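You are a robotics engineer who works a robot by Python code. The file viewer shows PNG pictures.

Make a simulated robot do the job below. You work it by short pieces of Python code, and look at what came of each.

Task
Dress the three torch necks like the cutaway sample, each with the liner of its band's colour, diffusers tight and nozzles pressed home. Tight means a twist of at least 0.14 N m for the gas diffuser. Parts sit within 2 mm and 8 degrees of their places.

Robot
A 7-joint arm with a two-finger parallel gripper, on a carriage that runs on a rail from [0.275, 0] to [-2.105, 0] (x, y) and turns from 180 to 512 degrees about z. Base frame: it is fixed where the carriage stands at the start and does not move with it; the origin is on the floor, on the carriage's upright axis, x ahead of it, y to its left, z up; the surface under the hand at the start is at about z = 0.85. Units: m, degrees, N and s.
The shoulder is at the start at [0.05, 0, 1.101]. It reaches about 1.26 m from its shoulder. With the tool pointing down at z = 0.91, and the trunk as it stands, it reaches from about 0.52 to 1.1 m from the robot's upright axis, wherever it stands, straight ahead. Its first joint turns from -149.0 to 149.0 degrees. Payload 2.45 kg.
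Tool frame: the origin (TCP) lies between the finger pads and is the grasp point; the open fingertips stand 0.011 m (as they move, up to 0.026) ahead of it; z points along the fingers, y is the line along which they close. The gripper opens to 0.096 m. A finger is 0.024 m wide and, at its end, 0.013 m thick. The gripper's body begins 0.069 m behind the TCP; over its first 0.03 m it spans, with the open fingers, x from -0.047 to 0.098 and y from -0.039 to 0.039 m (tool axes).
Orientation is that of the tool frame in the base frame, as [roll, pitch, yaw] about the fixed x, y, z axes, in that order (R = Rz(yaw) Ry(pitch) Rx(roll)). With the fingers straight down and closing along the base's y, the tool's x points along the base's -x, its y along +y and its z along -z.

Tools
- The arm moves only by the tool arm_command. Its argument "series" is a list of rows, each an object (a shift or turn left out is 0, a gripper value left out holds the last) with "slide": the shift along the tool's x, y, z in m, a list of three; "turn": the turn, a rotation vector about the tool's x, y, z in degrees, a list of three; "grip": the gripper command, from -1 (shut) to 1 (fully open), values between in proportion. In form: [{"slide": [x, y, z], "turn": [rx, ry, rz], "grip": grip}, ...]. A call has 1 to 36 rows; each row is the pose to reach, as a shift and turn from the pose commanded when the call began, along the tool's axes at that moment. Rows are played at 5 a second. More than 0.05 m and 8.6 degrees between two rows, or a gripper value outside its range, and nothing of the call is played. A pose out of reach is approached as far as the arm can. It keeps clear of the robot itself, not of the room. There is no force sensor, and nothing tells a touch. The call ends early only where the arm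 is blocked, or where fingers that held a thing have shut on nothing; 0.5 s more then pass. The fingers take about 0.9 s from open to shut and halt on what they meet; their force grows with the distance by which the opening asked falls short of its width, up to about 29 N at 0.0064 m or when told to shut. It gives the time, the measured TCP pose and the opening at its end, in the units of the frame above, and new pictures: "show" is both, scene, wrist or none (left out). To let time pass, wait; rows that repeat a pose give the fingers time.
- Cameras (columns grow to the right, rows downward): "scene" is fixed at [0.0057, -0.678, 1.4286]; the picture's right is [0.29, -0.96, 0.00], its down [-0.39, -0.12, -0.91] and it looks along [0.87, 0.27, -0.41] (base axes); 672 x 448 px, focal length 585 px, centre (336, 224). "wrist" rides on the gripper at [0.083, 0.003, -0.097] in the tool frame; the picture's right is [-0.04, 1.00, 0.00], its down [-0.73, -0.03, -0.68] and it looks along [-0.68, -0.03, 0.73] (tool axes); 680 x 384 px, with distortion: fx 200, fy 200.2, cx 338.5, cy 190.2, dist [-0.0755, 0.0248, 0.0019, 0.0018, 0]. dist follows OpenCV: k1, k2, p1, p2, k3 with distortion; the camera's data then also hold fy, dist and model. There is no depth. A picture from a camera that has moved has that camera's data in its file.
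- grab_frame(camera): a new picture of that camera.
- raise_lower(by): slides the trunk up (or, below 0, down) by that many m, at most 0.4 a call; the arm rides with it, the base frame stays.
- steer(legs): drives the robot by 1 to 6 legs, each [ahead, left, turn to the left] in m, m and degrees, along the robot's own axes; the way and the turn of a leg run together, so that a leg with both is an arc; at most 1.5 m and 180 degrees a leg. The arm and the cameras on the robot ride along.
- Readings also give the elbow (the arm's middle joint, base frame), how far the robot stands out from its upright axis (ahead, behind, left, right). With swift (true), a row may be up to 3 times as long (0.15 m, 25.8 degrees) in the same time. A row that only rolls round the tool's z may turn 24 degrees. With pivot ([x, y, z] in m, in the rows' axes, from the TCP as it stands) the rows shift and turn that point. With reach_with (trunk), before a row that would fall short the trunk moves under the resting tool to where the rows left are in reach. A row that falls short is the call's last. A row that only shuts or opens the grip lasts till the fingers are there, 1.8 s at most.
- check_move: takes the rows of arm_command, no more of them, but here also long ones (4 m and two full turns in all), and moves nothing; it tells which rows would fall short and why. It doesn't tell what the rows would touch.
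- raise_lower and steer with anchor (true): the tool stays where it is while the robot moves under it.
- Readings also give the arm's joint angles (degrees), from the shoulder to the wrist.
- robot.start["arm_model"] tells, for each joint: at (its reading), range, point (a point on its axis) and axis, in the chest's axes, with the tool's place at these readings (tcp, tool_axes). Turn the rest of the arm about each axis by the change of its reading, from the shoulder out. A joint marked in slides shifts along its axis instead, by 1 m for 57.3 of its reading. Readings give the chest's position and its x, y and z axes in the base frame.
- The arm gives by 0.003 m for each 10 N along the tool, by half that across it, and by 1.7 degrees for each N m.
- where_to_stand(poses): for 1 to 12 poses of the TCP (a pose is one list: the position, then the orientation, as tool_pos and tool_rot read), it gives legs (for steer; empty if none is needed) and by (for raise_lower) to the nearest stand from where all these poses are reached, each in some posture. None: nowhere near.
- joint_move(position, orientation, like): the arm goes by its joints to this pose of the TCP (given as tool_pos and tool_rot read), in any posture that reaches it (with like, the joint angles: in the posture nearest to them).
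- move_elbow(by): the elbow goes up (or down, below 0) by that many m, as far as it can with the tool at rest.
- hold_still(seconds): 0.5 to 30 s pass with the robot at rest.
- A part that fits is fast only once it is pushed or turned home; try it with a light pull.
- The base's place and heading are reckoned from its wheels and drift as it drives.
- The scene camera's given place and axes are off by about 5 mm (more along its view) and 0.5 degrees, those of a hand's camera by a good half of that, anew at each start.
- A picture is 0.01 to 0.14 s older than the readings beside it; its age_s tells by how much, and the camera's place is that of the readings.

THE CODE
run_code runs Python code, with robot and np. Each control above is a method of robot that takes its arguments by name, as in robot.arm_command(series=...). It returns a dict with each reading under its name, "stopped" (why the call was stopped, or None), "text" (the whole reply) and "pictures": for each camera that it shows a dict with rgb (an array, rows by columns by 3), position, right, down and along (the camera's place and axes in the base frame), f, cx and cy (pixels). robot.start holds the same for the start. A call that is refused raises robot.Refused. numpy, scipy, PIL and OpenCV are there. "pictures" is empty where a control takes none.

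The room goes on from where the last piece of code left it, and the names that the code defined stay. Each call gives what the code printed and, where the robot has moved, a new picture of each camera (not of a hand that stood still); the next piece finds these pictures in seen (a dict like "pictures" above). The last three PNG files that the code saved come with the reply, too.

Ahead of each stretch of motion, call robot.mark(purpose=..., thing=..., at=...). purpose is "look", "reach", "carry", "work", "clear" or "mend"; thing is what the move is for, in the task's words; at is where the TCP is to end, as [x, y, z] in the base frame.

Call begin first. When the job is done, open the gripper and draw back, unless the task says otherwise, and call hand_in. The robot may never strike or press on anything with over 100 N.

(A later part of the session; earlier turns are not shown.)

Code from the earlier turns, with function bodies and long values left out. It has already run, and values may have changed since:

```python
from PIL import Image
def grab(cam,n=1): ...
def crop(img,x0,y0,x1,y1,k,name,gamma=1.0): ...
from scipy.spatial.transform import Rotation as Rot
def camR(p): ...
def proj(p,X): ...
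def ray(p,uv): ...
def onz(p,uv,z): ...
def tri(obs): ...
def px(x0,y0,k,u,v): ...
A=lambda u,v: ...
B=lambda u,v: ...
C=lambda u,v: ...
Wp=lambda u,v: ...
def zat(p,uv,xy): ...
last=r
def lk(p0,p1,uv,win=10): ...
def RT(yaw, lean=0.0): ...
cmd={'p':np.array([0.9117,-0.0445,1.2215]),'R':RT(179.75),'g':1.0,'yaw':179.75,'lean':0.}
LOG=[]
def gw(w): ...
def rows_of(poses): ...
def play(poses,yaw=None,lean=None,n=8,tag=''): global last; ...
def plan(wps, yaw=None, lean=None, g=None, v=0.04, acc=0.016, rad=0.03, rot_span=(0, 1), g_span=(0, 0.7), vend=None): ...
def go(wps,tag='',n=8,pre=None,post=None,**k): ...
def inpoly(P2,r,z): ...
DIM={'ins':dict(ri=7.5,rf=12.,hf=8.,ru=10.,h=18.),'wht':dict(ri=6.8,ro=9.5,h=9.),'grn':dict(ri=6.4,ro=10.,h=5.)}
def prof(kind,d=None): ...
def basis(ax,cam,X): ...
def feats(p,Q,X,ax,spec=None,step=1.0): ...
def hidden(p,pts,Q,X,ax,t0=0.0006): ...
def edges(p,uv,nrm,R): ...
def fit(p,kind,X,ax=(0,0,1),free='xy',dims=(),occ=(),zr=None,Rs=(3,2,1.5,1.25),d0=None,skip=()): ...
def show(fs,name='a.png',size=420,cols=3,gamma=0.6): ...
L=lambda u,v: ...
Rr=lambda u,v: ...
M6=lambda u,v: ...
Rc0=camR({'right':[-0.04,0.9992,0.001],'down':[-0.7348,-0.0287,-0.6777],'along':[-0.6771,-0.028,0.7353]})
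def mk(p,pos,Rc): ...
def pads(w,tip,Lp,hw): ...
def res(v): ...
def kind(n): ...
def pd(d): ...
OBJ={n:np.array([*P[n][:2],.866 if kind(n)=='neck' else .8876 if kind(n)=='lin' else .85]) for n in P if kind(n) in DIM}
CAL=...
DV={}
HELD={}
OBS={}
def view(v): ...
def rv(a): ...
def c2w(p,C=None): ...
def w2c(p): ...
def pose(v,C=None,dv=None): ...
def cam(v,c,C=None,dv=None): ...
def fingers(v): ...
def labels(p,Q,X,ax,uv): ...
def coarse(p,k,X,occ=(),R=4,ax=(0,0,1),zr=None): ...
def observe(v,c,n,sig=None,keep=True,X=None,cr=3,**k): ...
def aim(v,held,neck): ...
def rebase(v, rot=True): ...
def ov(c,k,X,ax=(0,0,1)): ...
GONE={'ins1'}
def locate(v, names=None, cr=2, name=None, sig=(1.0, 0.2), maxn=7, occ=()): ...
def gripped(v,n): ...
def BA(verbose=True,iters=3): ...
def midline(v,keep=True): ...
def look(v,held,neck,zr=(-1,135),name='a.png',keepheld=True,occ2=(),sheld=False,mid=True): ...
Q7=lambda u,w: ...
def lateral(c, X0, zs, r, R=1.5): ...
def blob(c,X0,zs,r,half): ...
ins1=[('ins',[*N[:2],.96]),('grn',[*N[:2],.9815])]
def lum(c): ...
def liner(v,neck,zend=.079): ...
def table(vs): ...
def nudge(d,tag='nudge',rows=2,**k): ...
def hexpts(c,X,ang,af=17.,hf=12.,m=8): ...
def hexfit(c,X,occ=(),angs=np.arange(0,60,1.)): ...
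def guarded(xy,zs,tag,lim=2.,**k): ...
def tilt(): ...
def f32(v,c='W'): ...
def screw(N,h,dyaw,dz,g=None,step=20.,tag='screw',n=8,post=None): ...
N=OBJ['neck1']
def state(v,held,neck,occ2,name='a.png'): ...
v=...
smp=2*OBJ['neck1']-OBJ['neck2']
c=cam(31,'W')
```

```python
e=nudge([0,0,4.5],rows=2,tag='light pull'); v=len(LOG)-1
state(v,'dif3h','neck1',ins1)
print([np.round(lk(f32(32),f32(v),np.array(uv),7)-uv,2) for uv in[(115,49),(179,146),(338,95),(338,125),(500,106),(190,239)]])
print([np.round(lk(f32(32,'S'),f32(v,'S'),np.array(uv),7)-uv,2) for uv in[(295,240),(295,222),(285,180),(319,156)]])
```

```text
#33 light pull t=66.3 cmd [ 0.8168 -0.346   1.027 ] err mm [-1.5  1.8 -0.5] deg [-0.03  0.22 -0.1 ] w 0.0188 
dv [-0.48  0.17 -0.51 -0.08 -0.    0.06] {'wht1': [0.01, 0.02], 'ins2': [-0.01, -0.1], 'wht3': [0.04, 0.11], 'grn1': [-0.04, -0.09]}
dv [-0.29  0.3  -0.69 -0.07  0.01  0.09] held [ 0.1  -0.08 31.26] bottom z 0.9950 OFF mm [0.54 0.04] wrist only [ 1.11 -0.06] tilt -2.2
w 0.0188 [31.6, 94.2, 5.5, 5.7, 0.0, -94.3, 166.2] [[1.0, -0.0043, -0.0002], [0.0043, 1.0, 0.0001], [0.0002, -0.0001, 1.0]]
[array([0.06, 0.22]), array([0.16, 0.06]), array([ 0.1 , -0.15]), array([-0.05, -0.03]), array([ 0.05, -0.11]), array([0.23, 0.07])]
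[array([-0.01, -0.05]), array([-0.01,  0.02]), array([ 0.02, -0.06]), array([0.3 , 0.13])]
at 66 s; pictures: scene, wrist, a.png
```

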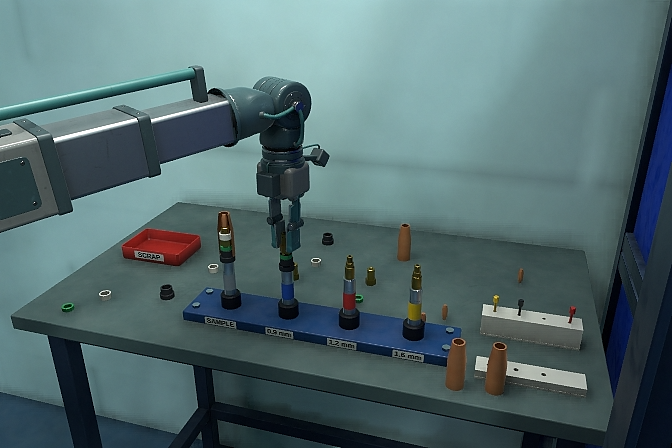

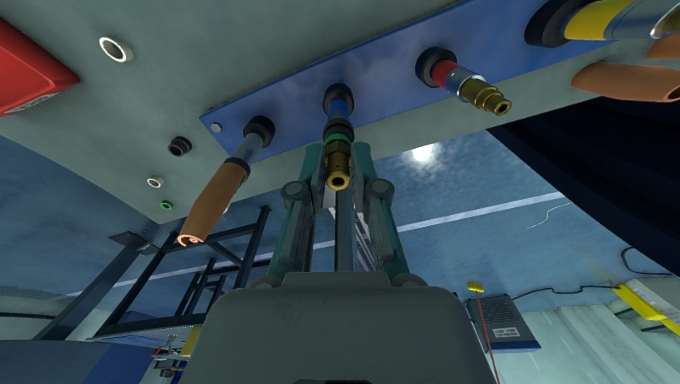

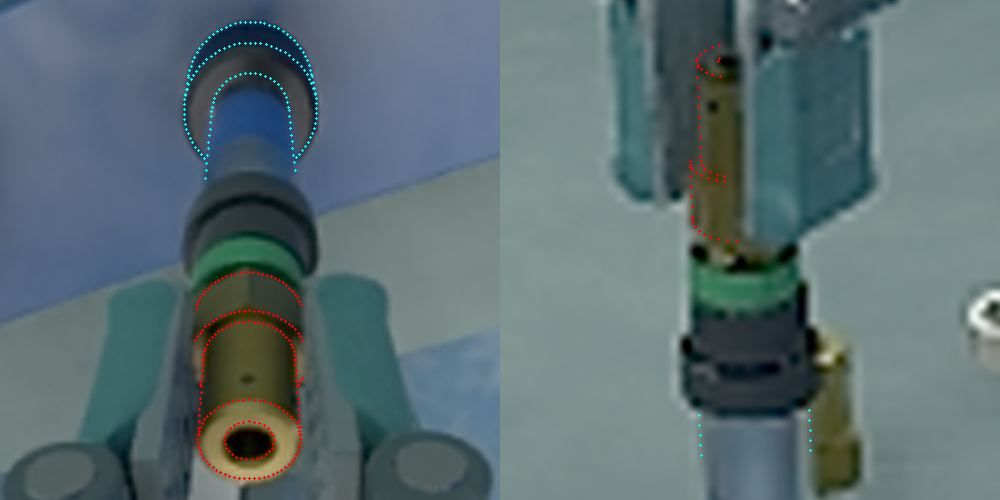

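```python
for k in [k for k in OBS if k[0] in(29,30,31,32,33)]: OBS.pop(k)
BA(False); N=OBJ['neck1'].copy()
def rewind(N,z,dyaw=300,tag='rewind'):
    y0=cmd['yaw']; p0=cmd['p'].copy(); p1=np.array([*N[:2],z]); m=int(np.ceil(dyaw/23.5))
    out=[(p0,RT(y0),gw(.030))]+[(p0+(p1-p0)*min(1,i/3),RT(y0+dyaw*i/m),None) for i in range(1,m+1)]
    return play(out,y0+dyaw,0.,8,tag)
def difz(v,neck,z0):
    N=OBJ[neck]; locate(v); midline(v); oc=[('ins',[*N[:2],.96]),('grn',[*N[:2],.9815]),('dif',[*N[:2],z0])]
    observe(v,'W',neck,occ=oc,cr=0,zr=(-1,100),sig=(.1,.3)); BA(False,2); c=cam(v,'W')
    f=fit(c,'dup',[*N[:2],z0],free='xz',occ=[fingers(v)],Rs=(2,1.5,1,1)); a,g,sc_=hexfit(c,f['X']); print('dif z %.4f'%f['X'][2],'dx',round((f['X'][0]-N[0])*1e3,2),'hex',a,'pads',cmd['yaw']%60-30,'dv',np.round(DV[v],2)); show([[f,g]],'b.png',size=500); return f['X'][2],a
e=rewind(N+[.0002,0,0],1.0245); v=len(LOG)-1
difz(v,'neck1',.9935)
```

```text
#34 rewind t=70.1 cmd [ 0.8162 -0.3459  1.0245] err mm [-1.   2.1  0. ] deg [ 0.  -0.  -0.1] w 0.0295 
dv [-0.7  -0.01  0.84  0.03 -0.03  0.02] {'dif1': [-0.05, 0.27], 'wht2': [0.03, -0.07], 'wht1': [0.05, -0.02], 'ins3': [-0.02, 0.03]}
dif z 0.9938 dx 0.06 hex 18.0 pads 12 dv [-0.35  0.49  0.51 -0.02 -0.04 -0.02]
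at 70 s; pictures: scene, wrist, b.png
```

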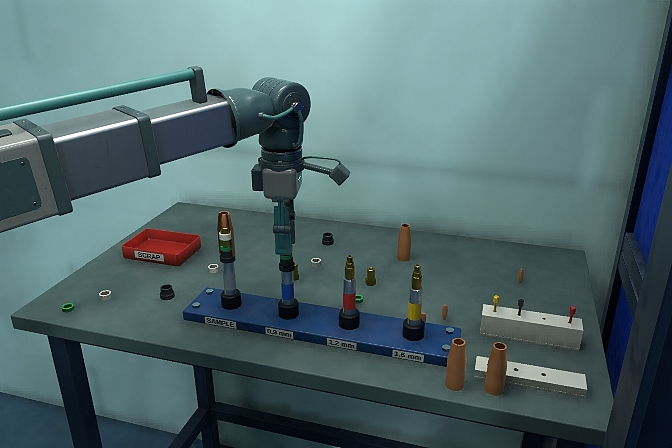

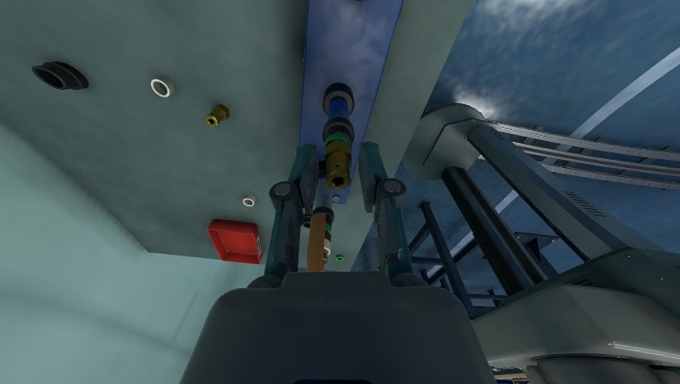

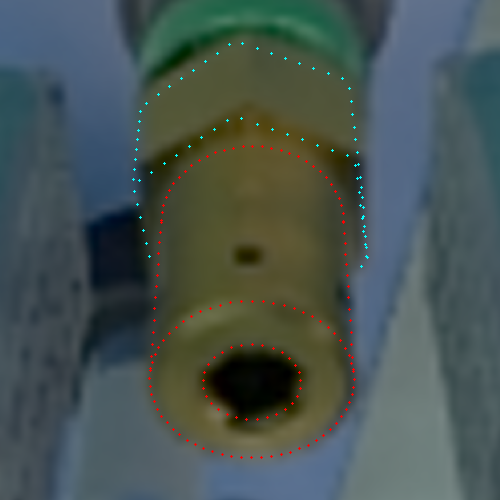

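```python
def stroke(N,dyaw,dz,close=True,step=23.5,tag='stroke'):
    y0=cmd['yaw']; p0=cmd['p'].copy(); m=int(np.ceil(abs(dyaw)/step))
    out=([(p0,RT(y0),-1)] if close else [])+[(p0+[0,0,dz*i/m],RT(y0+dyaw*i/m),None) for i in range(1,m+1)]
    e=play(out,y0+dyaw,0.,8,tag); j=e['r']['joint angles']; print('  tilt',tilt(),'chest yaw',e['r']['chest axes'][0][1],'j',j,'roll lag',round((180-j[0]-j[6]-cmd['yaw']+180)%360-180,2)); return e
e=stroke(N,-300,-.0015); v=len(LOG)-1
def same(a,b):
    print('W',[np.round(lk(f32(a),f32(b),np.array(uv),7)-uv,2).tolist() for uv in[(115,49),(179,146),(338,95),(338,125),(500,106),(190,239),(505,332)]])
    print('S',[np.round(lk(f32(a,'S'),f32(b,'S'),np.array(uv),7)-uv,2).tolist() for uv in[(295,240),(295,222),(285,180),(319,156)]])
same(33,v)
```

```text
#35 stroke t=73.9 cmd [ 0.8162 -0.3459  1.023 ] err mm [-1.7  1.2 -0.4] deg [ 0.03  0.1  -0.2 ] w 0.0185 
  tilt 1.2 chest yaw -0.0043 j [31.6, 94.0, 5.5, 5.7, 0.0, -94.1, 166.4] roll lag 0.0
W [[-2.15, -0.36], [-1.0, 0.44], [0.1, -0.74], [0.07, 0.01], [2.65, -0.62], [-2.2, 1.75], [0.7, 0.23]]
S [[-0.38, 1.12], [-0.2, 1.32], [-0.41, 1.34], [-0.41, 1.26]]
at 74 s; pictures: scene, wrist
```

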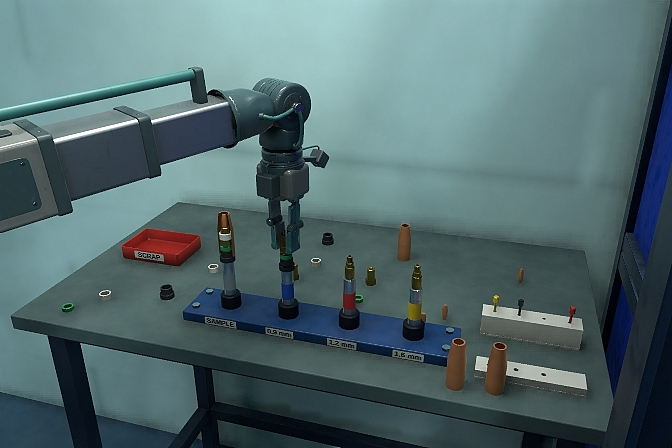

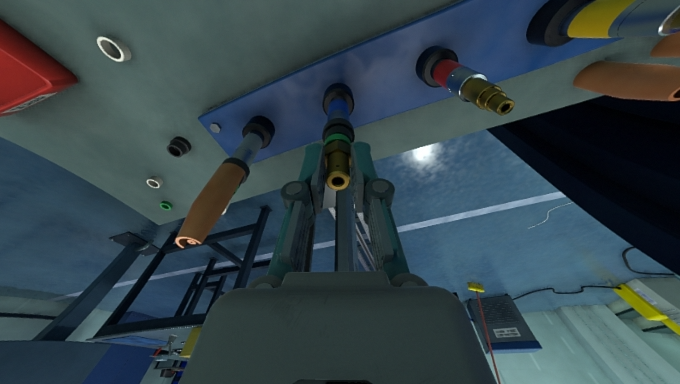

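```python
e=rewind(N+[.0002,0,0],1.0232); v=len(LOG)-1
difz(v,'neck1',.992)
Image.fromarray(np.hstack([crop(LOG[i]['W']['rgb'],318,105,358,195,10,None,0.6) for i in(33,35,34,36)])).save('a.png')
```

```text
#36 rewind t=77.7 cmd [ 0.8162 -0.3459  1.0232] err mm [-1.8  1.6  0.7] deg [-0.1  -0.02 -0.1 ] w 0.0296 
dv [-0.67 -0.28  0.89  0.01 -0.09 -0.08] {'dif1': [0.02, 0.13], 'wht2': [0.0, -0.06], 'wht1': [0.03, 0.01], 'ins3': [-0.01, 0.04]}
dif z 0.9920 dx -0.27 hex 17.0 pads 12 dv [-0.56 -0.21  0.7   0.01 -0.1  -0.08]
at 78 s; pictures: scene, wrist, b.png, a.png
```

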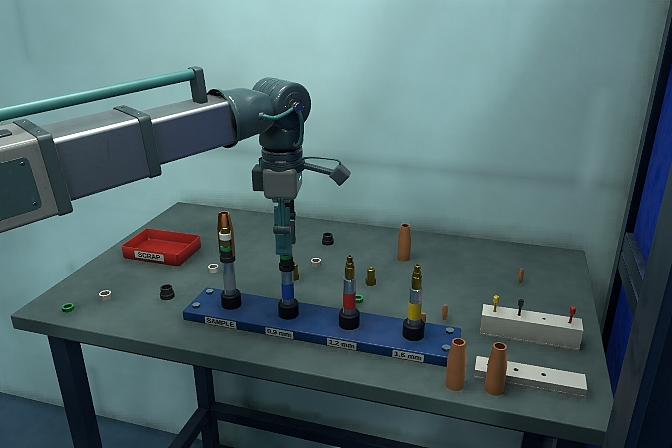

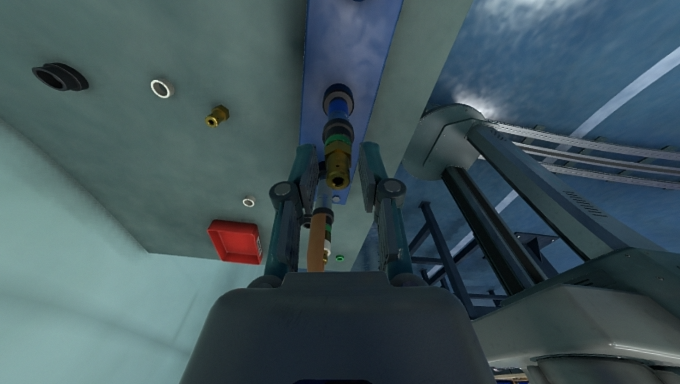

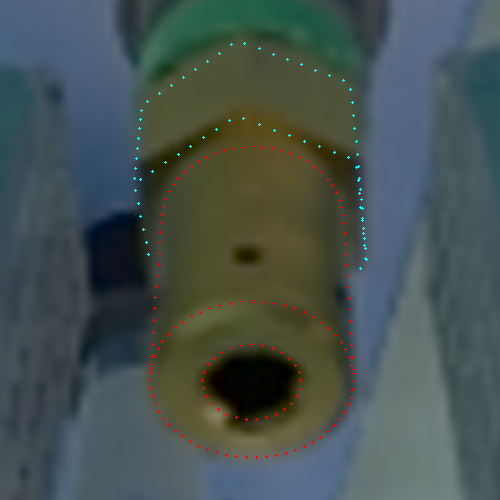

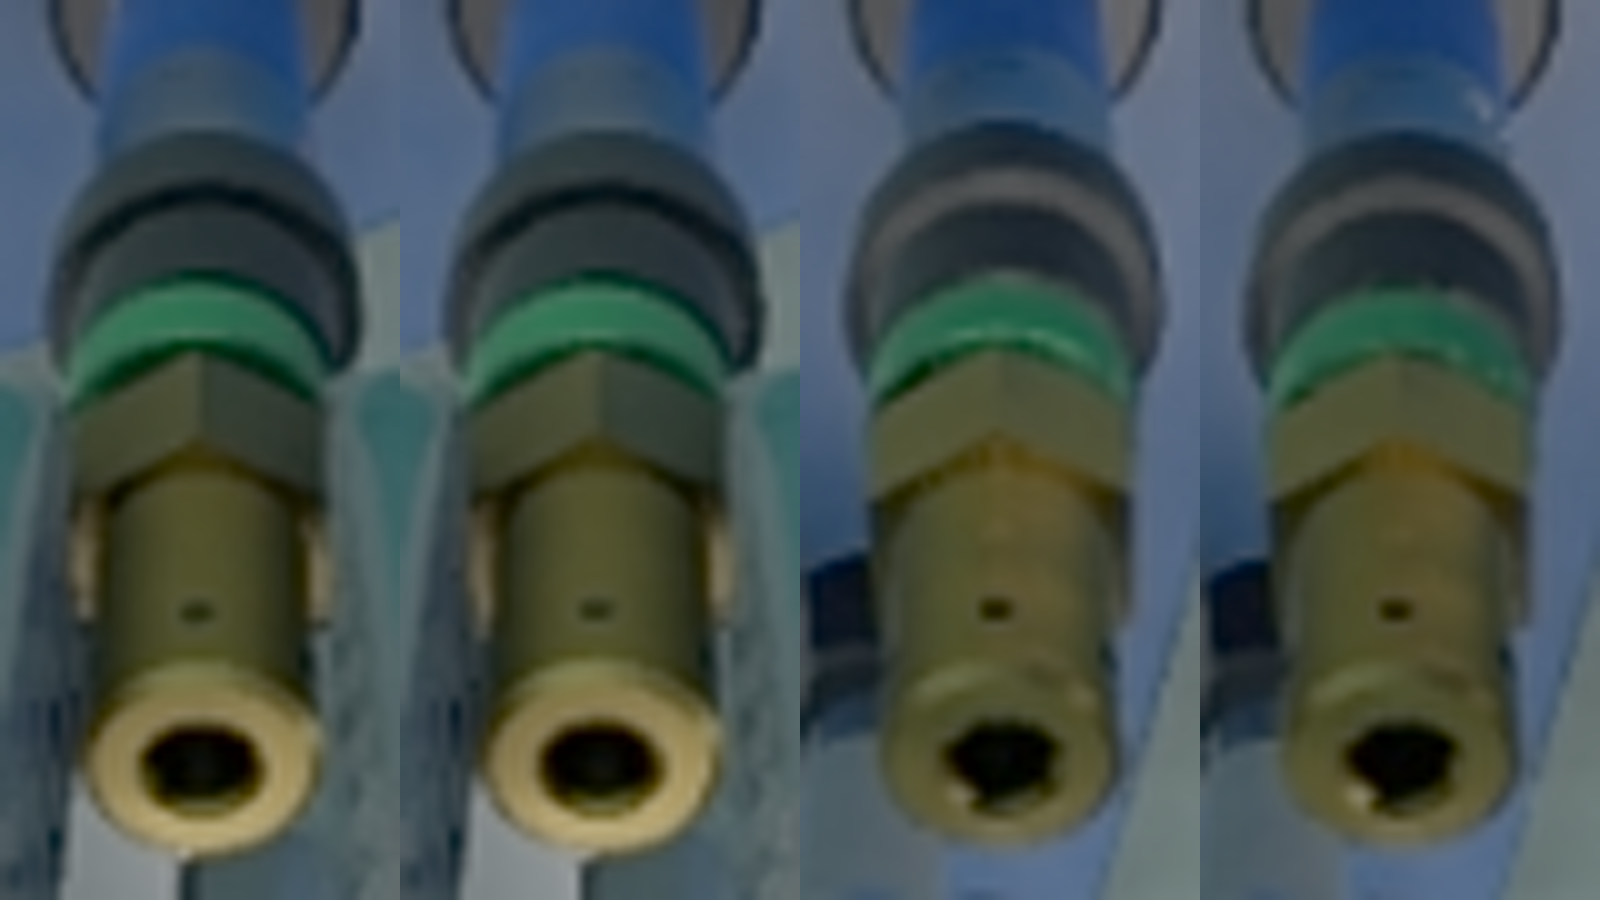

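```python
e=stroke(N,-300,-.0017); v=len(LOG)-1
same(35,v)
Image.fromarray(np.hstack([crop(LOG[i]['W']['rgb'],318,105,358,195,8,None,0.6) for i in(35,v)])).save('a.png')
```

```text
#37 stroke t=81.7 cmd [ 0.8162 -0.3459  1.0215] err mm [-1.8  0.3  2.9] deg [ 0.13  0.06 -0.3 ] w 0.0185 
  tilt 2.6 chest yaw -0.0043 j [31.5, 94.0, 5.5, 5.6, 0.0, -94.0, 166.5] roll lag 0.0
W [[0.35, 1.28], [0.22, 0.65], [-0.23, 0.93], [0.2, 0.72], [0.26, 0.42], [0.47, 1.09], [0.85, 0.08]]
S [[0.28, 0.53], [0.07, 0.12], [0.08, 0.19], [0.17, 0.22]]
at 82 s; pictures: scene, wrist, a.png
```

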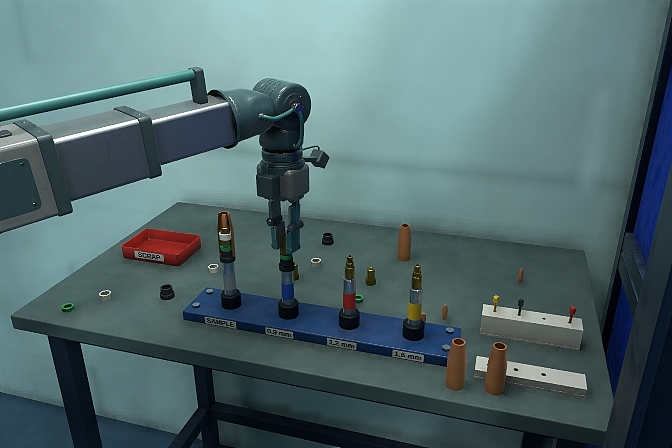

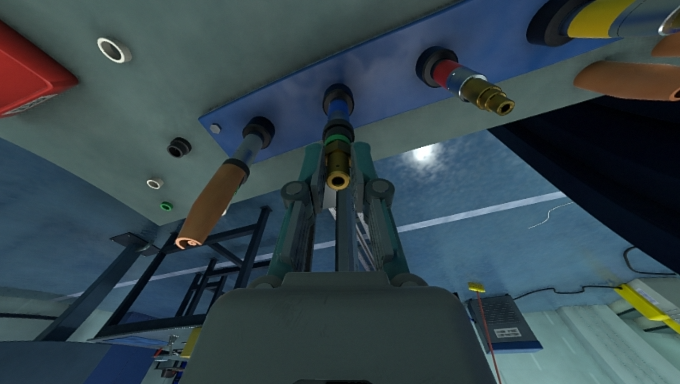

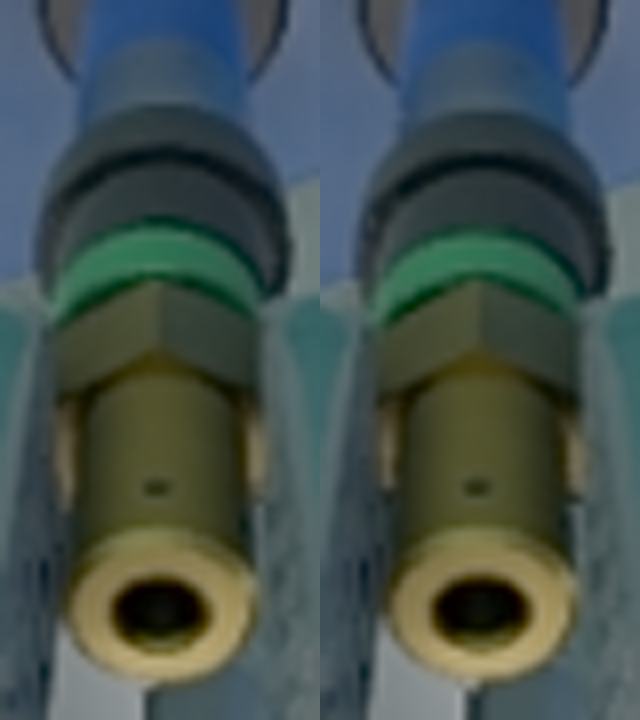

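```python
e=rewind(N+[.0004,0,0],1.0222); v=len(LOG)-1
difz(v,'neck1',.991)
for a in(34,36): print([np.round(lk(f32(a),f32(v),np.array(uv),7)-uv,2).tolist() for uv in[(338,95),(338,122),(338,181)]])
Image.fromarray(np.hstack([crop(LOG[i]['W']['rgb'],318,105,358,195,10,None,0.6) for i in(34,36,v)]+[crop(LOG[v]['S']['rgb'],266,210,306,300,10,None,0.6)])).save('a.png')
```

```text
#38 rewind t=85.5 cmd [ 0.8164 -0.3459  1.0222] err mm [-1.5  0.8  2.5] deg [-0.1  -0.02  0.  ] w 0.0298 
dv [-0.51  0.15  0.83  0.02 -0.13  0.01] {'dif1': [0.0, 0.12], 'wht2': [0.01, -0.05], 'wht1': [0.02, -0.02], 'ins3': [-0.01, 0.04]}
dif z 0.9908 dx -0.08 hex 20.0 pads 12 dv [-0.46  0.22  0.65  0.01 -0.15  0.01]
[[0.24, 0.72], [0.43, 0.91], [0.57, -0.78]]
[[0.3, -0.01], [0.6, 0.01], [0.53, -0.84]]
at 86 s; pictures: scene, wrist, b.png, a.png
```

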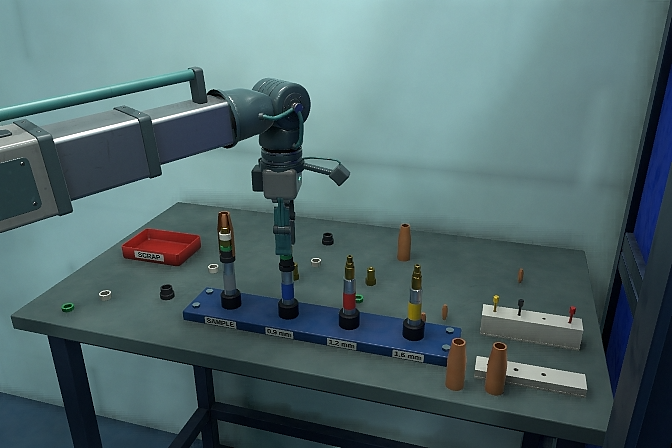

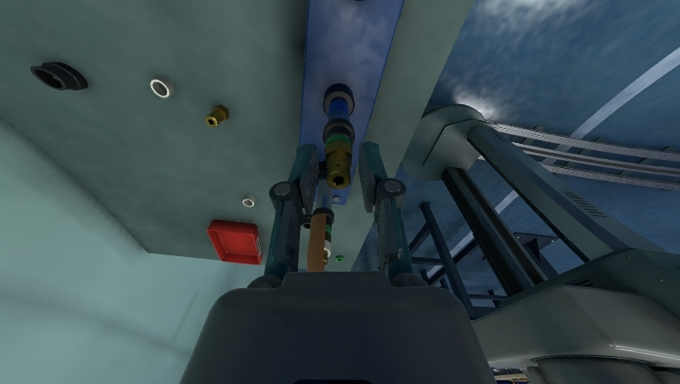

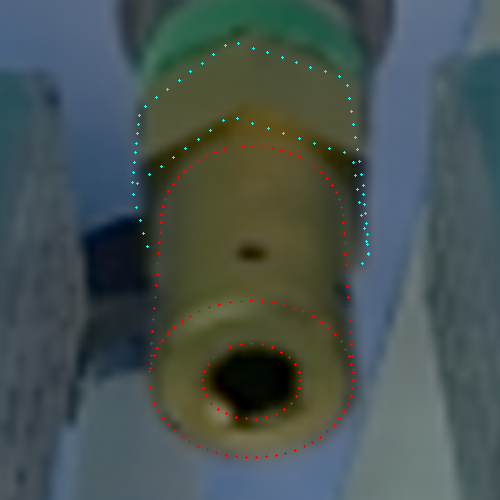

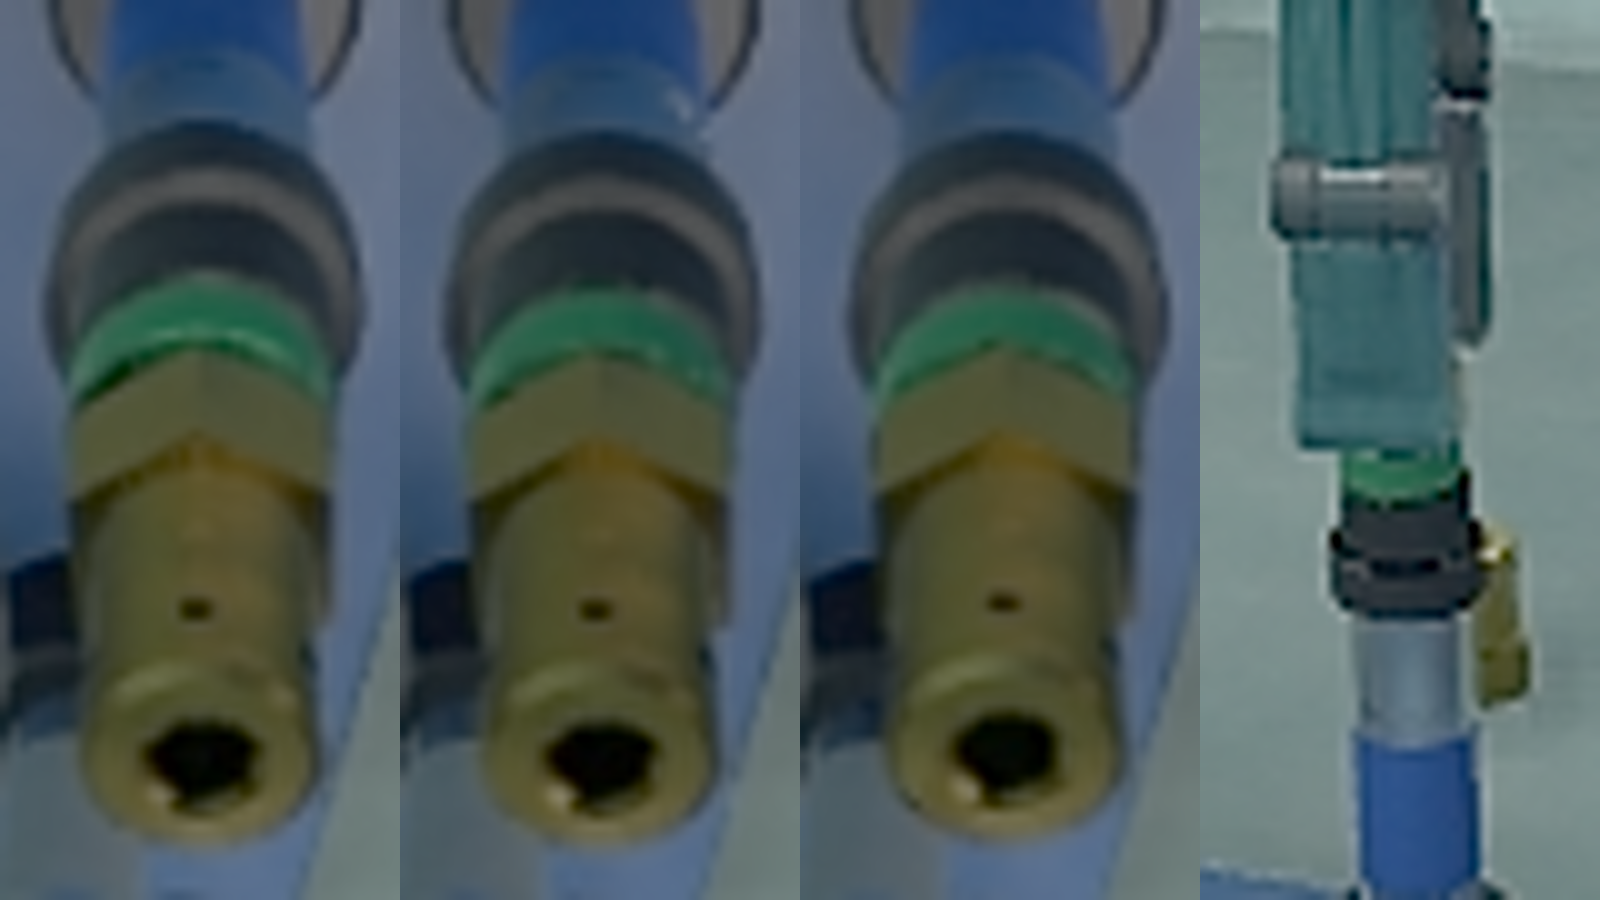

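```python
def lag(e): j=e['r']['joint angles']; return (180-j[0]-j[6]-cmd['yaw']+180)%360-180
e=stroke(N,-210,-.0008)
if e['w']<.0192 and lag(e)<.4: e=stroke(N,-90,-.0003,close=False)
v=len(LOG)-1
Image.fromarray(np.hstack([crop(LOG[i]['W']['rgb'],318,105,358,195,8,None,0.6) for i in(37,v-1,v)])).save('a.png')
```

```text
#39 stroke t=88.5 cmd [ 0.8164 -0.3459  1.0214] err mm [-1.9 -0.   2.7] deg [ 0.13 -0.25 -0.  ] w 0.0186 
  tilt 0.0 chest yaw -0.0042 j [31.6, 93.9, 5.6, 5.6, 0.1, -93.9, 76.2] roll lag 0.2
#40 stroke t=89.9 cmd [ 0.8164 -0.3459  1.0211] err mm [-1.3  0.8  0.7] deg [-0.22 -0.03 -0.5 ] w 0.0186 
  tilt 2.6 chest yaw -0.0043 j [31.5, 93.9, 5.6, 5.6, -0.1, -93.8, 166.7] roll lag -0.2
at 90 s; pictures: scene, wrist, a.png
```

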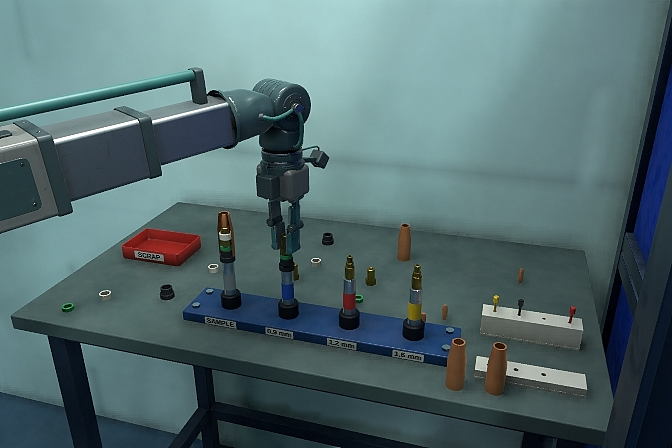

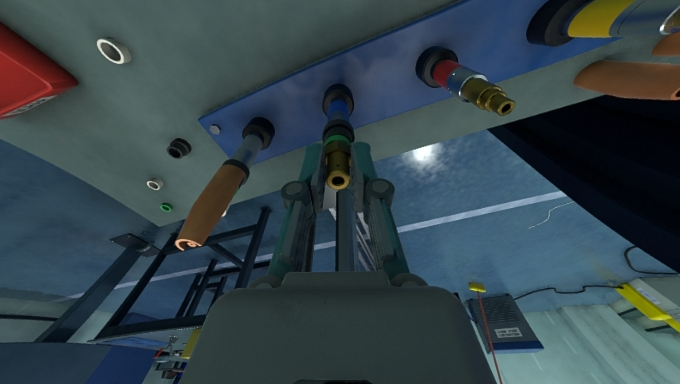

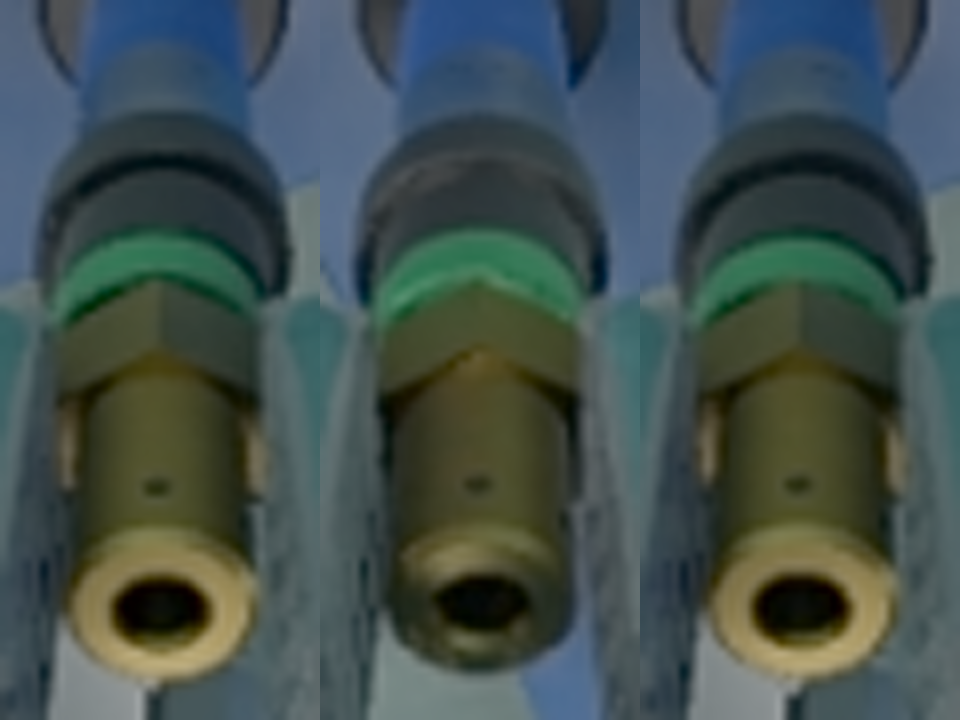

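```python
e=rewind(N+[.0004,0,0],1.0212); v=len(LOG)-1
difz(v,'neck1',.9897)
Image.fromarray(np.hstack([crop(LOG[i]['W']['rgb'],318,105,358,195,8,None,0.6) for i in(36,38,v)])).save('b.png')
```

```text
#41 rewind t=93.7 cmd [ 0.8164 -0.3459  1.0212] err mm [-0.2  0.7 -0.3] deg [0.17 0.14 0.1 ] w 0.0296 
dv [-0.13  0.31  0.24  0.13  0.04  0.12] {'dif1': [0.0, 0.08], 'wht2': [-0.02, -0.06], 'wht1': [0.01, 0.07], 'ins3': [0.01, -0.0]}
dif z 0.9901 dx 0.02 hex 21.0 pads 12 dv [-0.11  0.1   0.22  0.18  0.04  0.14]
at 94 s; pictures: scene, wrist, b.png
```

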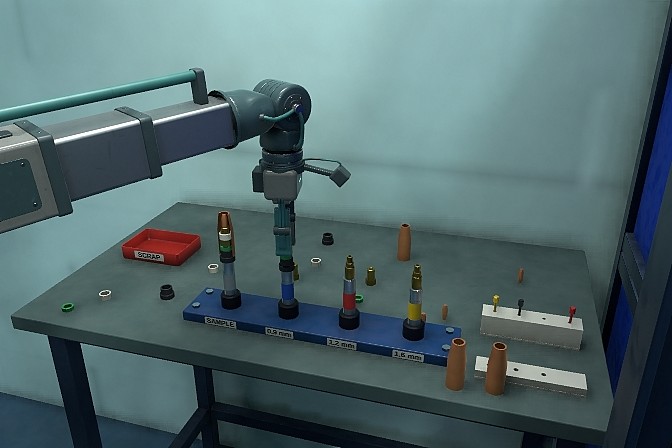

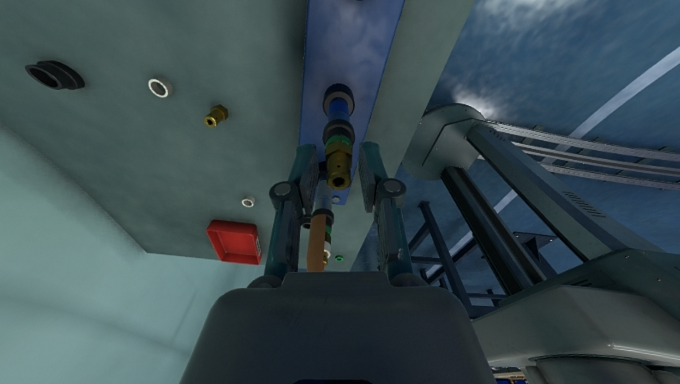

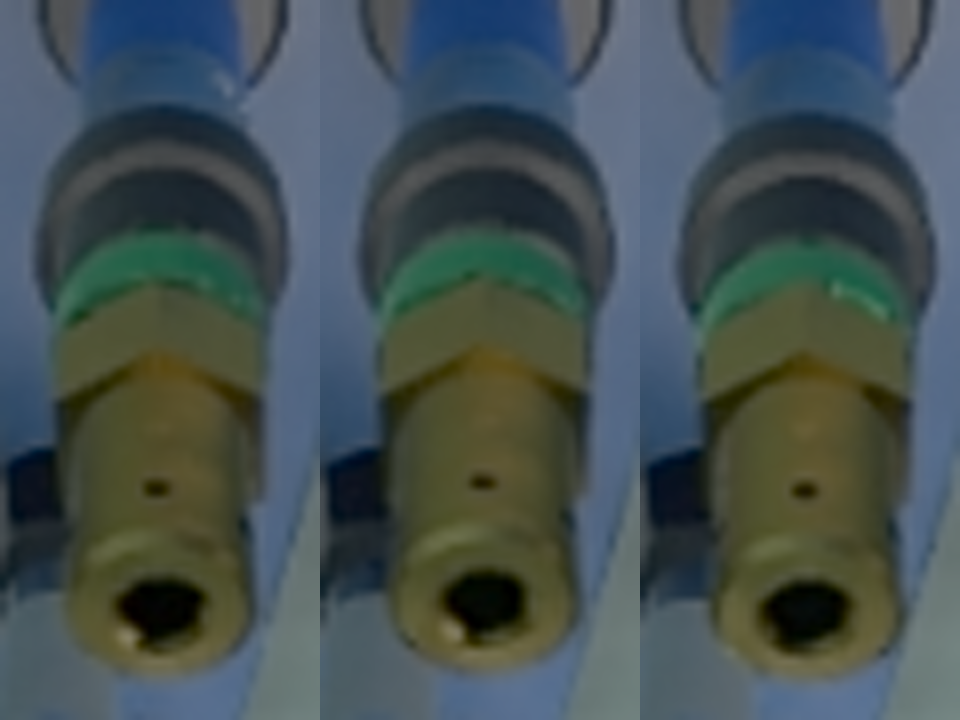

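```python
e=stroke(N,-110,-.0004)
while e['w']<.0191 and lag(e)<.45 and cmd['yaw']>10: e=stroke(N,-28,-.0001,close=False,step=15)
v=len(LOG)-1; print(cmd['yaw'])
Image.fromarray(np.hstack([crop(LOG[i]['W']['rgb'],318,105,358,195,8,None,0.6) for i in(v-2,v-1,v)])).save('a.png')
```

```text
#42 stroke t=95.9 cmd [ 0.8164 -0.3459  1.0208] err mm [-0.4  0.4 -0.3] deg [ 0.01  0.1  -0.1 ] w 0.0183 
  tilt 0.0 chest yaw -0.0043 j [31.5, 93.8, 5.6, 5.6, 0.0, -93.9, -23.8] roll lag 0.3
#43 stroke t=96.9 cmd [ 0.8164 -0.3459  1.0207] err mm [-0.4  0.3 -0.3] deg [-0.02  0.14 -0.4 ] w 0.0183 
  tilt -1.0 chest yaw -0.0044 j [31.5, 93.8, 5.6, 5.6, 0.0, -93.9, 4.6] roll lag -0.1
#44 stroke t=97.7 cmd [ 0.8164 -0.3459  1.0206] err mm [-1.4  0.7  0.3] deg [ 0.  -0.  -0.1] w 0.0183 
  tilt -1.0 chest yaw -0.0043 j [31.6, 93.8, 5.6, 5.6, 0.0, -93.9, 32.3] roll lag 0.1
#45 stroke t=98.6 cmd [ 0.8164 -0.3459  1.0205] err mm [-1.5  0.6  0.3] deg [ 0.1 -0.   0.1] w 0.0183 
  tilt 1.2 chest yaw -0.0044 j [31.6, 93.8, 5.6, 5.6, 0.0, -93.8, 60.1] roll lag 0.3
#46 stroke t=99.5 cmd [ 0.8164 -0.3459  1.0204] err mm [-1.6  0.7  0.3] deg [-0.04  0.14 -0.1 ] w 0.0183 
  tilt 0.4 chest yaw -0.0043 j [31.6, 93.8, 5.6, 5.6, 0.0, -93.9, 88.3] roll lag 0.1
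#47 stroke t=100.5 cmd [ 0.8164 -0.3459  1.0203] err mm [-1.5  0.9  0.4] deg [0.17 0.11 0.7 ] w 0.0185 
  tilt 0.0 chest yaw -0.0042 j [31.6, 93.8, 5.6, 5.6, 0.1, -93.9, 115.5] roll lag 0.9
32
at 100 s; pictures: scene, wrist, a.png
```

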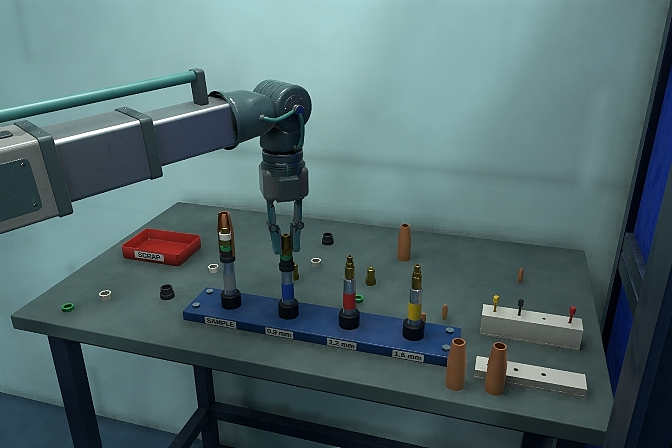

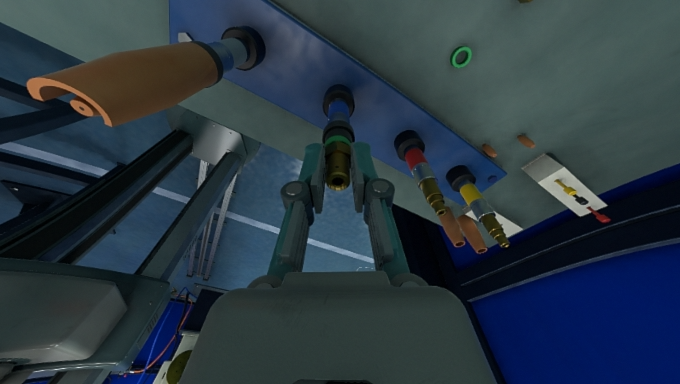

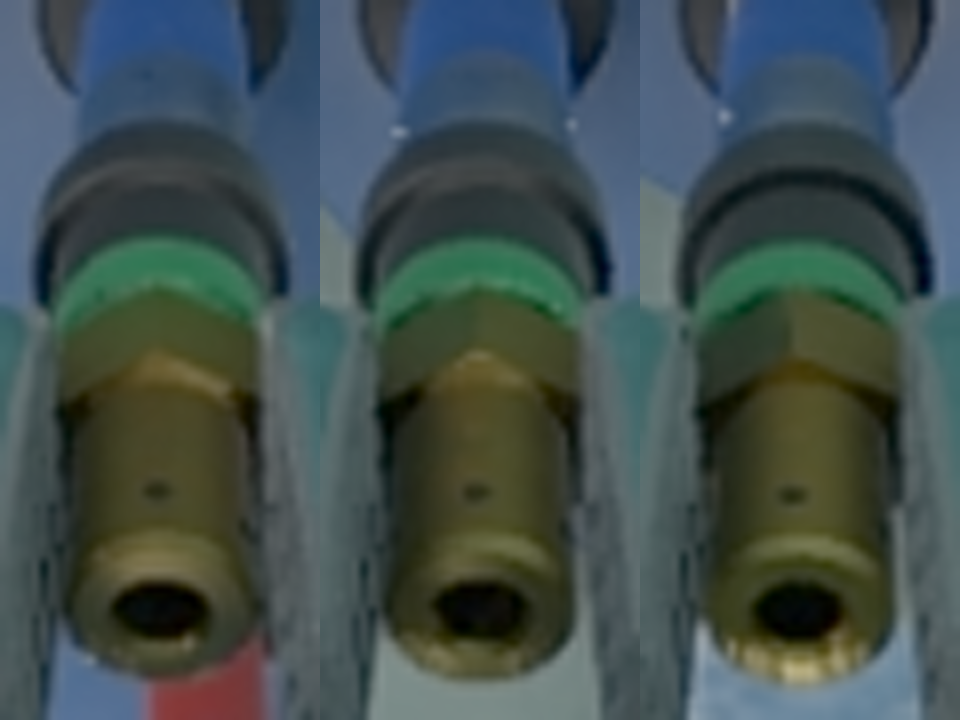

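```python
TOP={'smp':1.048,'neck1':1.022,'neck2':1.0,'neck3':1.0}
def clearance(out,w,held=None,skip=()):
    # least gap between hand (and held part) and the things on the table along the rows
    things=[]
    for n,t in TOP.items():
        X=smp if n=='smp' else OBJ[n]; things.append((n,np.array([[*X[:2],z] for z in np.arange(t,.87,-.004)]),.0142))
    for n in OBJ:
        if n not in GONE and kind(n)!='neck': Q=prof(kind(n)); things.append((n,np.array([OBJ[n]+[0,0,z] for z in np.arange(Q[:,1].max(),0,-.004)]),Q[:,0].max()))
    things.append(('tray',np.array([[x,y,.878] for x in np.linspace(.945,1.045,11) for y in np.linspace(-.045,.09,14)]),.005))
    things.append(('plate',np.array([[x,y,z] for x in np.linspace(.775,.857,9) for y in np.linspace(-.63,-.17,47) for z in(.87,.86)]),.005))
    things.append(('block',np.array([[x,y,z] for x in np.linspace(.883,.911,4) for y in np.linspace(-.826,-.674,16) for z in(.89,.87)]),.005))
    bx=[('finger',[-.012,w/2,-.02],[.012,w/2+.013,.027]),('finger',[-.012,-w/2-.013,-.02],[.012,-w/2,.027]),('link',[-.016,w/2,-.07],[.016,w/2+.022,-.012]),('link',[-.016,-w/2-.022,-.07],[.016,-w/2,-.012]),('body',[-.047,-.041,-.22],[.04,.041,-.067]),('camera',[.07,-.02,-.15],[.125,.025,-.078])]
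    if held: r=prof(kind(held))[:,0].max(); bx.append(('held',[-r,-r,0],[r,r,.084 if kind(held)=='lin' else HELD[held][2]]))
    ps=[(cmd['p'],cmd['R'])]+[o[:2] for o in out]; best={}
    for (p0,R0),(p1,R1) in zip(ps[:-1],ps[1:]):
        for t in(.25,.5,.75,1):
            p=p0+t*(p1-p0); R=R0@Rot.from_rotvec(t*Rot.from_matrix(R0.T@R1).as_rotvec()).as_matrix()
            for n,pts,r in things:
                if n in skip and np.linalg.norm((p+R[:,2]*.025)[:2]-pts[0,:2])<.0035: continue
                q=(pts-p)@R
                for bn,lo,hi in bx:
                    d=np.maximum(np.maximum(lo-q,q-hi),0); g=np.hypot(np.maximum(np.hypot(d[:,0],d[:,1])-r,0),d[:,2]).min()
                    if g<best.get(n,(1,))[0]: best[n]=(g,bn)
    return sorted([(round(float(g)*1e3,1),n,b) for n,(g,b) in best.items()])[:4]
def travel(wps,w,held=None,skip=(),need=3.,tag='',post=None,**k):
    out,_,_=plan(wps,**k); c=clearance(out,w,held,skip); print(len(out),'rows, gaps',c)
    assert c[0][0]>=need
    go(wps,tag=tag,post=post,**k); return len(LOG)-1
def letgo(thing,w,z,n=0):
    robot.mark(purpose='clear',thing=thing,at=[float(cmd['p'][0]),float(cmd['p'][1]),z])
    return play([(cmd['p'].copy(),cmd['R'],gw(w))],n=n,tag='let go')
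def fl(x): return [float(a) for a in x]
letgo('gas diffuser',.036,1.08)
T=OBJ['wht3'].copy(); robot.mark(purpose='reach',thing='white ring',at=fl([*T[:2],.88]))
v=travel([[*cmd['p'][:2],1.098],[T[0]+.005,-.19,1.098],[*T[:2],.97],[*T[:2],.8805]],.036,skip=('neck1','wht3'),rad=[.04,.06,.06],yaw=175,rot_span=(.03,.93),tag='pre wht3')
locate(v,cr=3,name='a.png'); tp,R=pose(v); print(R.T@(OBJ['wht3']-tp)*1e3, pd(observe(v,'W','wht3',cr=0,dims=['ri','ro','h'],keep=False)['d']))
crop(LOG[v]['S']['rgb'],205,200,315,310,8,'b.png',0.6);
```

```text
#48 let go t=101.2 cmd [ 0.8164 -0.3459  1.0203] err mm [-1.5  0.9  0.4] deg [0.17 0.11 0.1 ] w 0.0355 
25 rows, gaps [(18.4, 'smp', 'finger'), (32.5, 'neck1', 'finger'), (35.9, 'grn1', 'finger'), (48.9, 'wht3', 'finger')]
#49 pre wht3 t=106.6 cmd [0.7962 0.019  0.8805] err mm [-1.   1.2  1.3] deg [-0.02 -0.2  -0.3 ] w 0.0355 
dv [-0.91  0.16  0.66 -0.14 -0.15 -0.18] {'grn1': [0.02, -0.07], 'wht3': [-0.01, 0.23], 'ins2': [0.01, -0.18], 'dif1': [-0.02, 0.21]}
[-0.8915  0.1125 30.6829] {'ri': 7.96, 'ro': 10.53, 'h': 10.03}
at 107 s; pictures: scene, wrist, a.png, b.png
```

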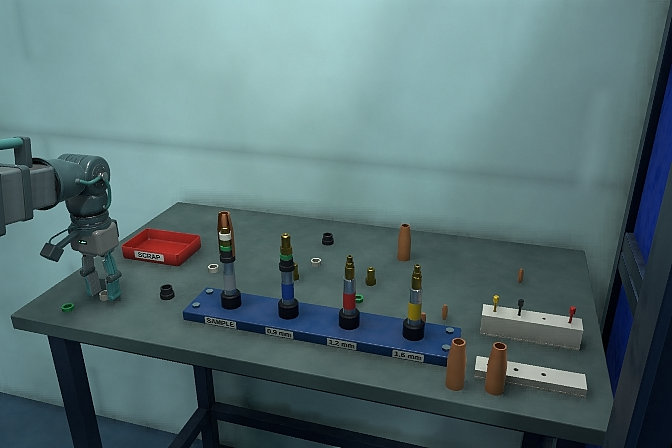

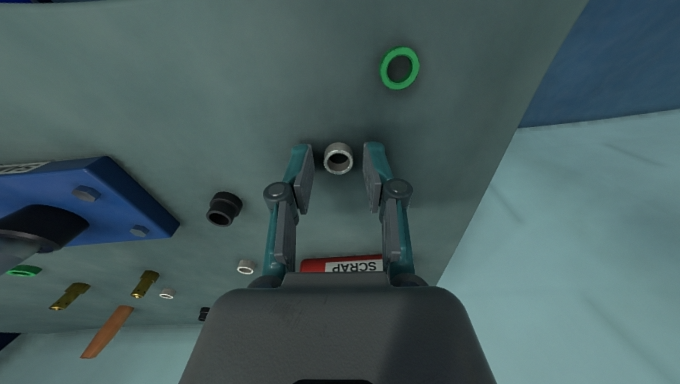

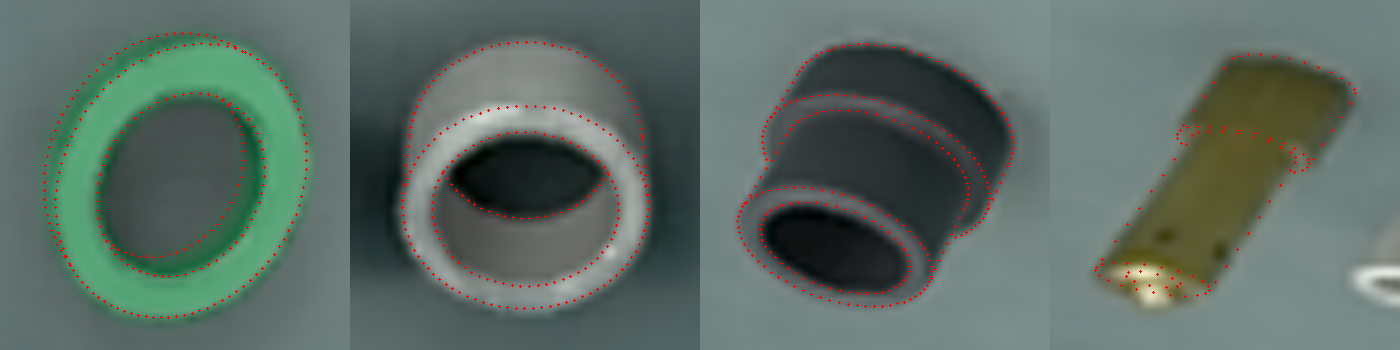

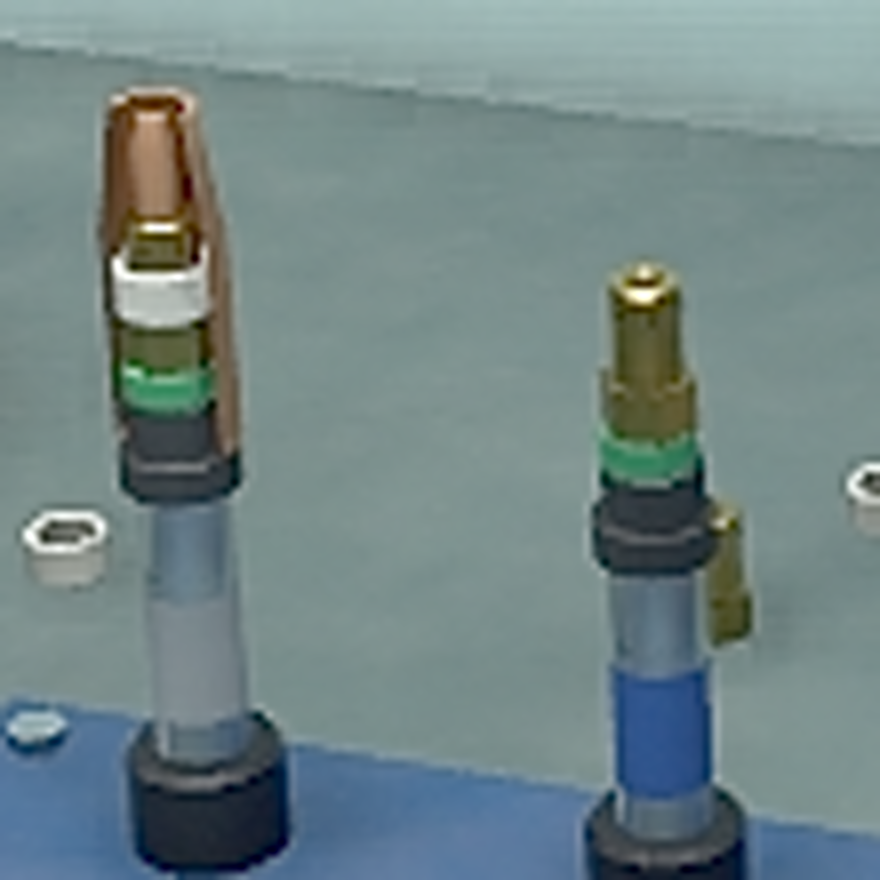

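```python
DIM['wht']=dict(ri=7.96,ro=10.5,h=10.)
def close(n,d=(0,0,0)):
    p=cmd['p']+np.array(d)/1e3; R=RT(cmd['yaw'],cmd['lean'])
    e=play(([(p,R,None)] if np.any(d) else [])+[(p,R if np.any(d) else cmd['R'],-1)],tag='grip '+n); v=len(LOG)-1
    f=gripped(v,n); show([f],'b.png',size=350); return e
def above(neck,held,z,yaw=270,lean=0): return np.array([*OBJ[neck][:2],z])-RT(yaw,lean)@HELD[held]+[.0003,-.0002,0]
def stack(neck,upto):
    N=OBJ[neck]; return [(k,[*N[:2],z]) for k,z in[('ins',.96),('grn',.9815),('dif',.989),('wht',1.001),('tip',1.015)][:upto]]
e=close('wht3'); assert .018<e['w']<.023
tgt=above('neck1','wht3h',1.0238); robot.mark(purpose='carry',thing='white ring',at=fl([*tgt[:2],1.032]))
v=travel([[*cmd['p'][:2],.97],[.805,-.18,1.102],[*tgt[:2],1.098],tgt],.021,'wht3h',skip=('neck1',),rad=[.06,.06,.035],yaw=270,rot_span=(.1,.85),tag='wht hover n1')
off=look(v,'wht3h','neck1',occ2=stack('neck1',3),zr=(-1,100)); table([v])
crop(LOG[v]['W']['rgb'],308,95,368,185,7,'c.png',0.6);
```

```text
#50 grip wht3 t=107.3 cmd [0.7962 0.019  0.8805] err mm [-1.1  1.3  1.3] deg [-0.02 -0.2  -0.3 ] w 0.0208 
dv [-0.77  0.27  0.39 -0.19 -0.12 -0.19] {'grn1': [0.0, 0.02], 'ins2': [-0.01, -0.05], 'dif1': [0.0, 0.15]}
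wht3h [-0.65 -0.03 30.36] rms 0.29
20 rows, gaps [(19.8, 'smp', 'held'), (29.7, 'neck1', 'held'), (36.9, 'grn1', 'finger'), (70.7, 'ins2', 'link')]
#51 wht hover n1 t=111.9 cmd [ 0.8163 -0.3468  1.0542] err mm [-1.7  1.4 -0.6] deg [-0.1 -0.1 -0.2] w 0.0208 
dv [-0.26 -0.2   0.46 -0.   -0.11 -0.22] {'dif1': [0.03, 0.15], 'wht2': [0.01, -0.16], 'ins3': [-0.02, 0.11]}
dv [-0.57  0.05  0.16 -0.13 -0.19 -0.19] held [-0.69 -0.05 30.37] bottom z 1.0239 OFF mm [-0.15 -0.17] wrist only [-0.12 -0.52] tilt 0.0
51 wht hover n1   cmdJ [ 31.94  96.68 660.06] errJ [ 0.02  0.03 -1.36] rad,tan,z [-0.51 -0.26  0.16] cam-dv [-0.5  2.2  0.4] [31.7, 96.7, 5.7, 5.7, 0.0, -96.6, -121.6]
at 112 s; pictures: scene, wrist, b.png, a.png, c.png
```

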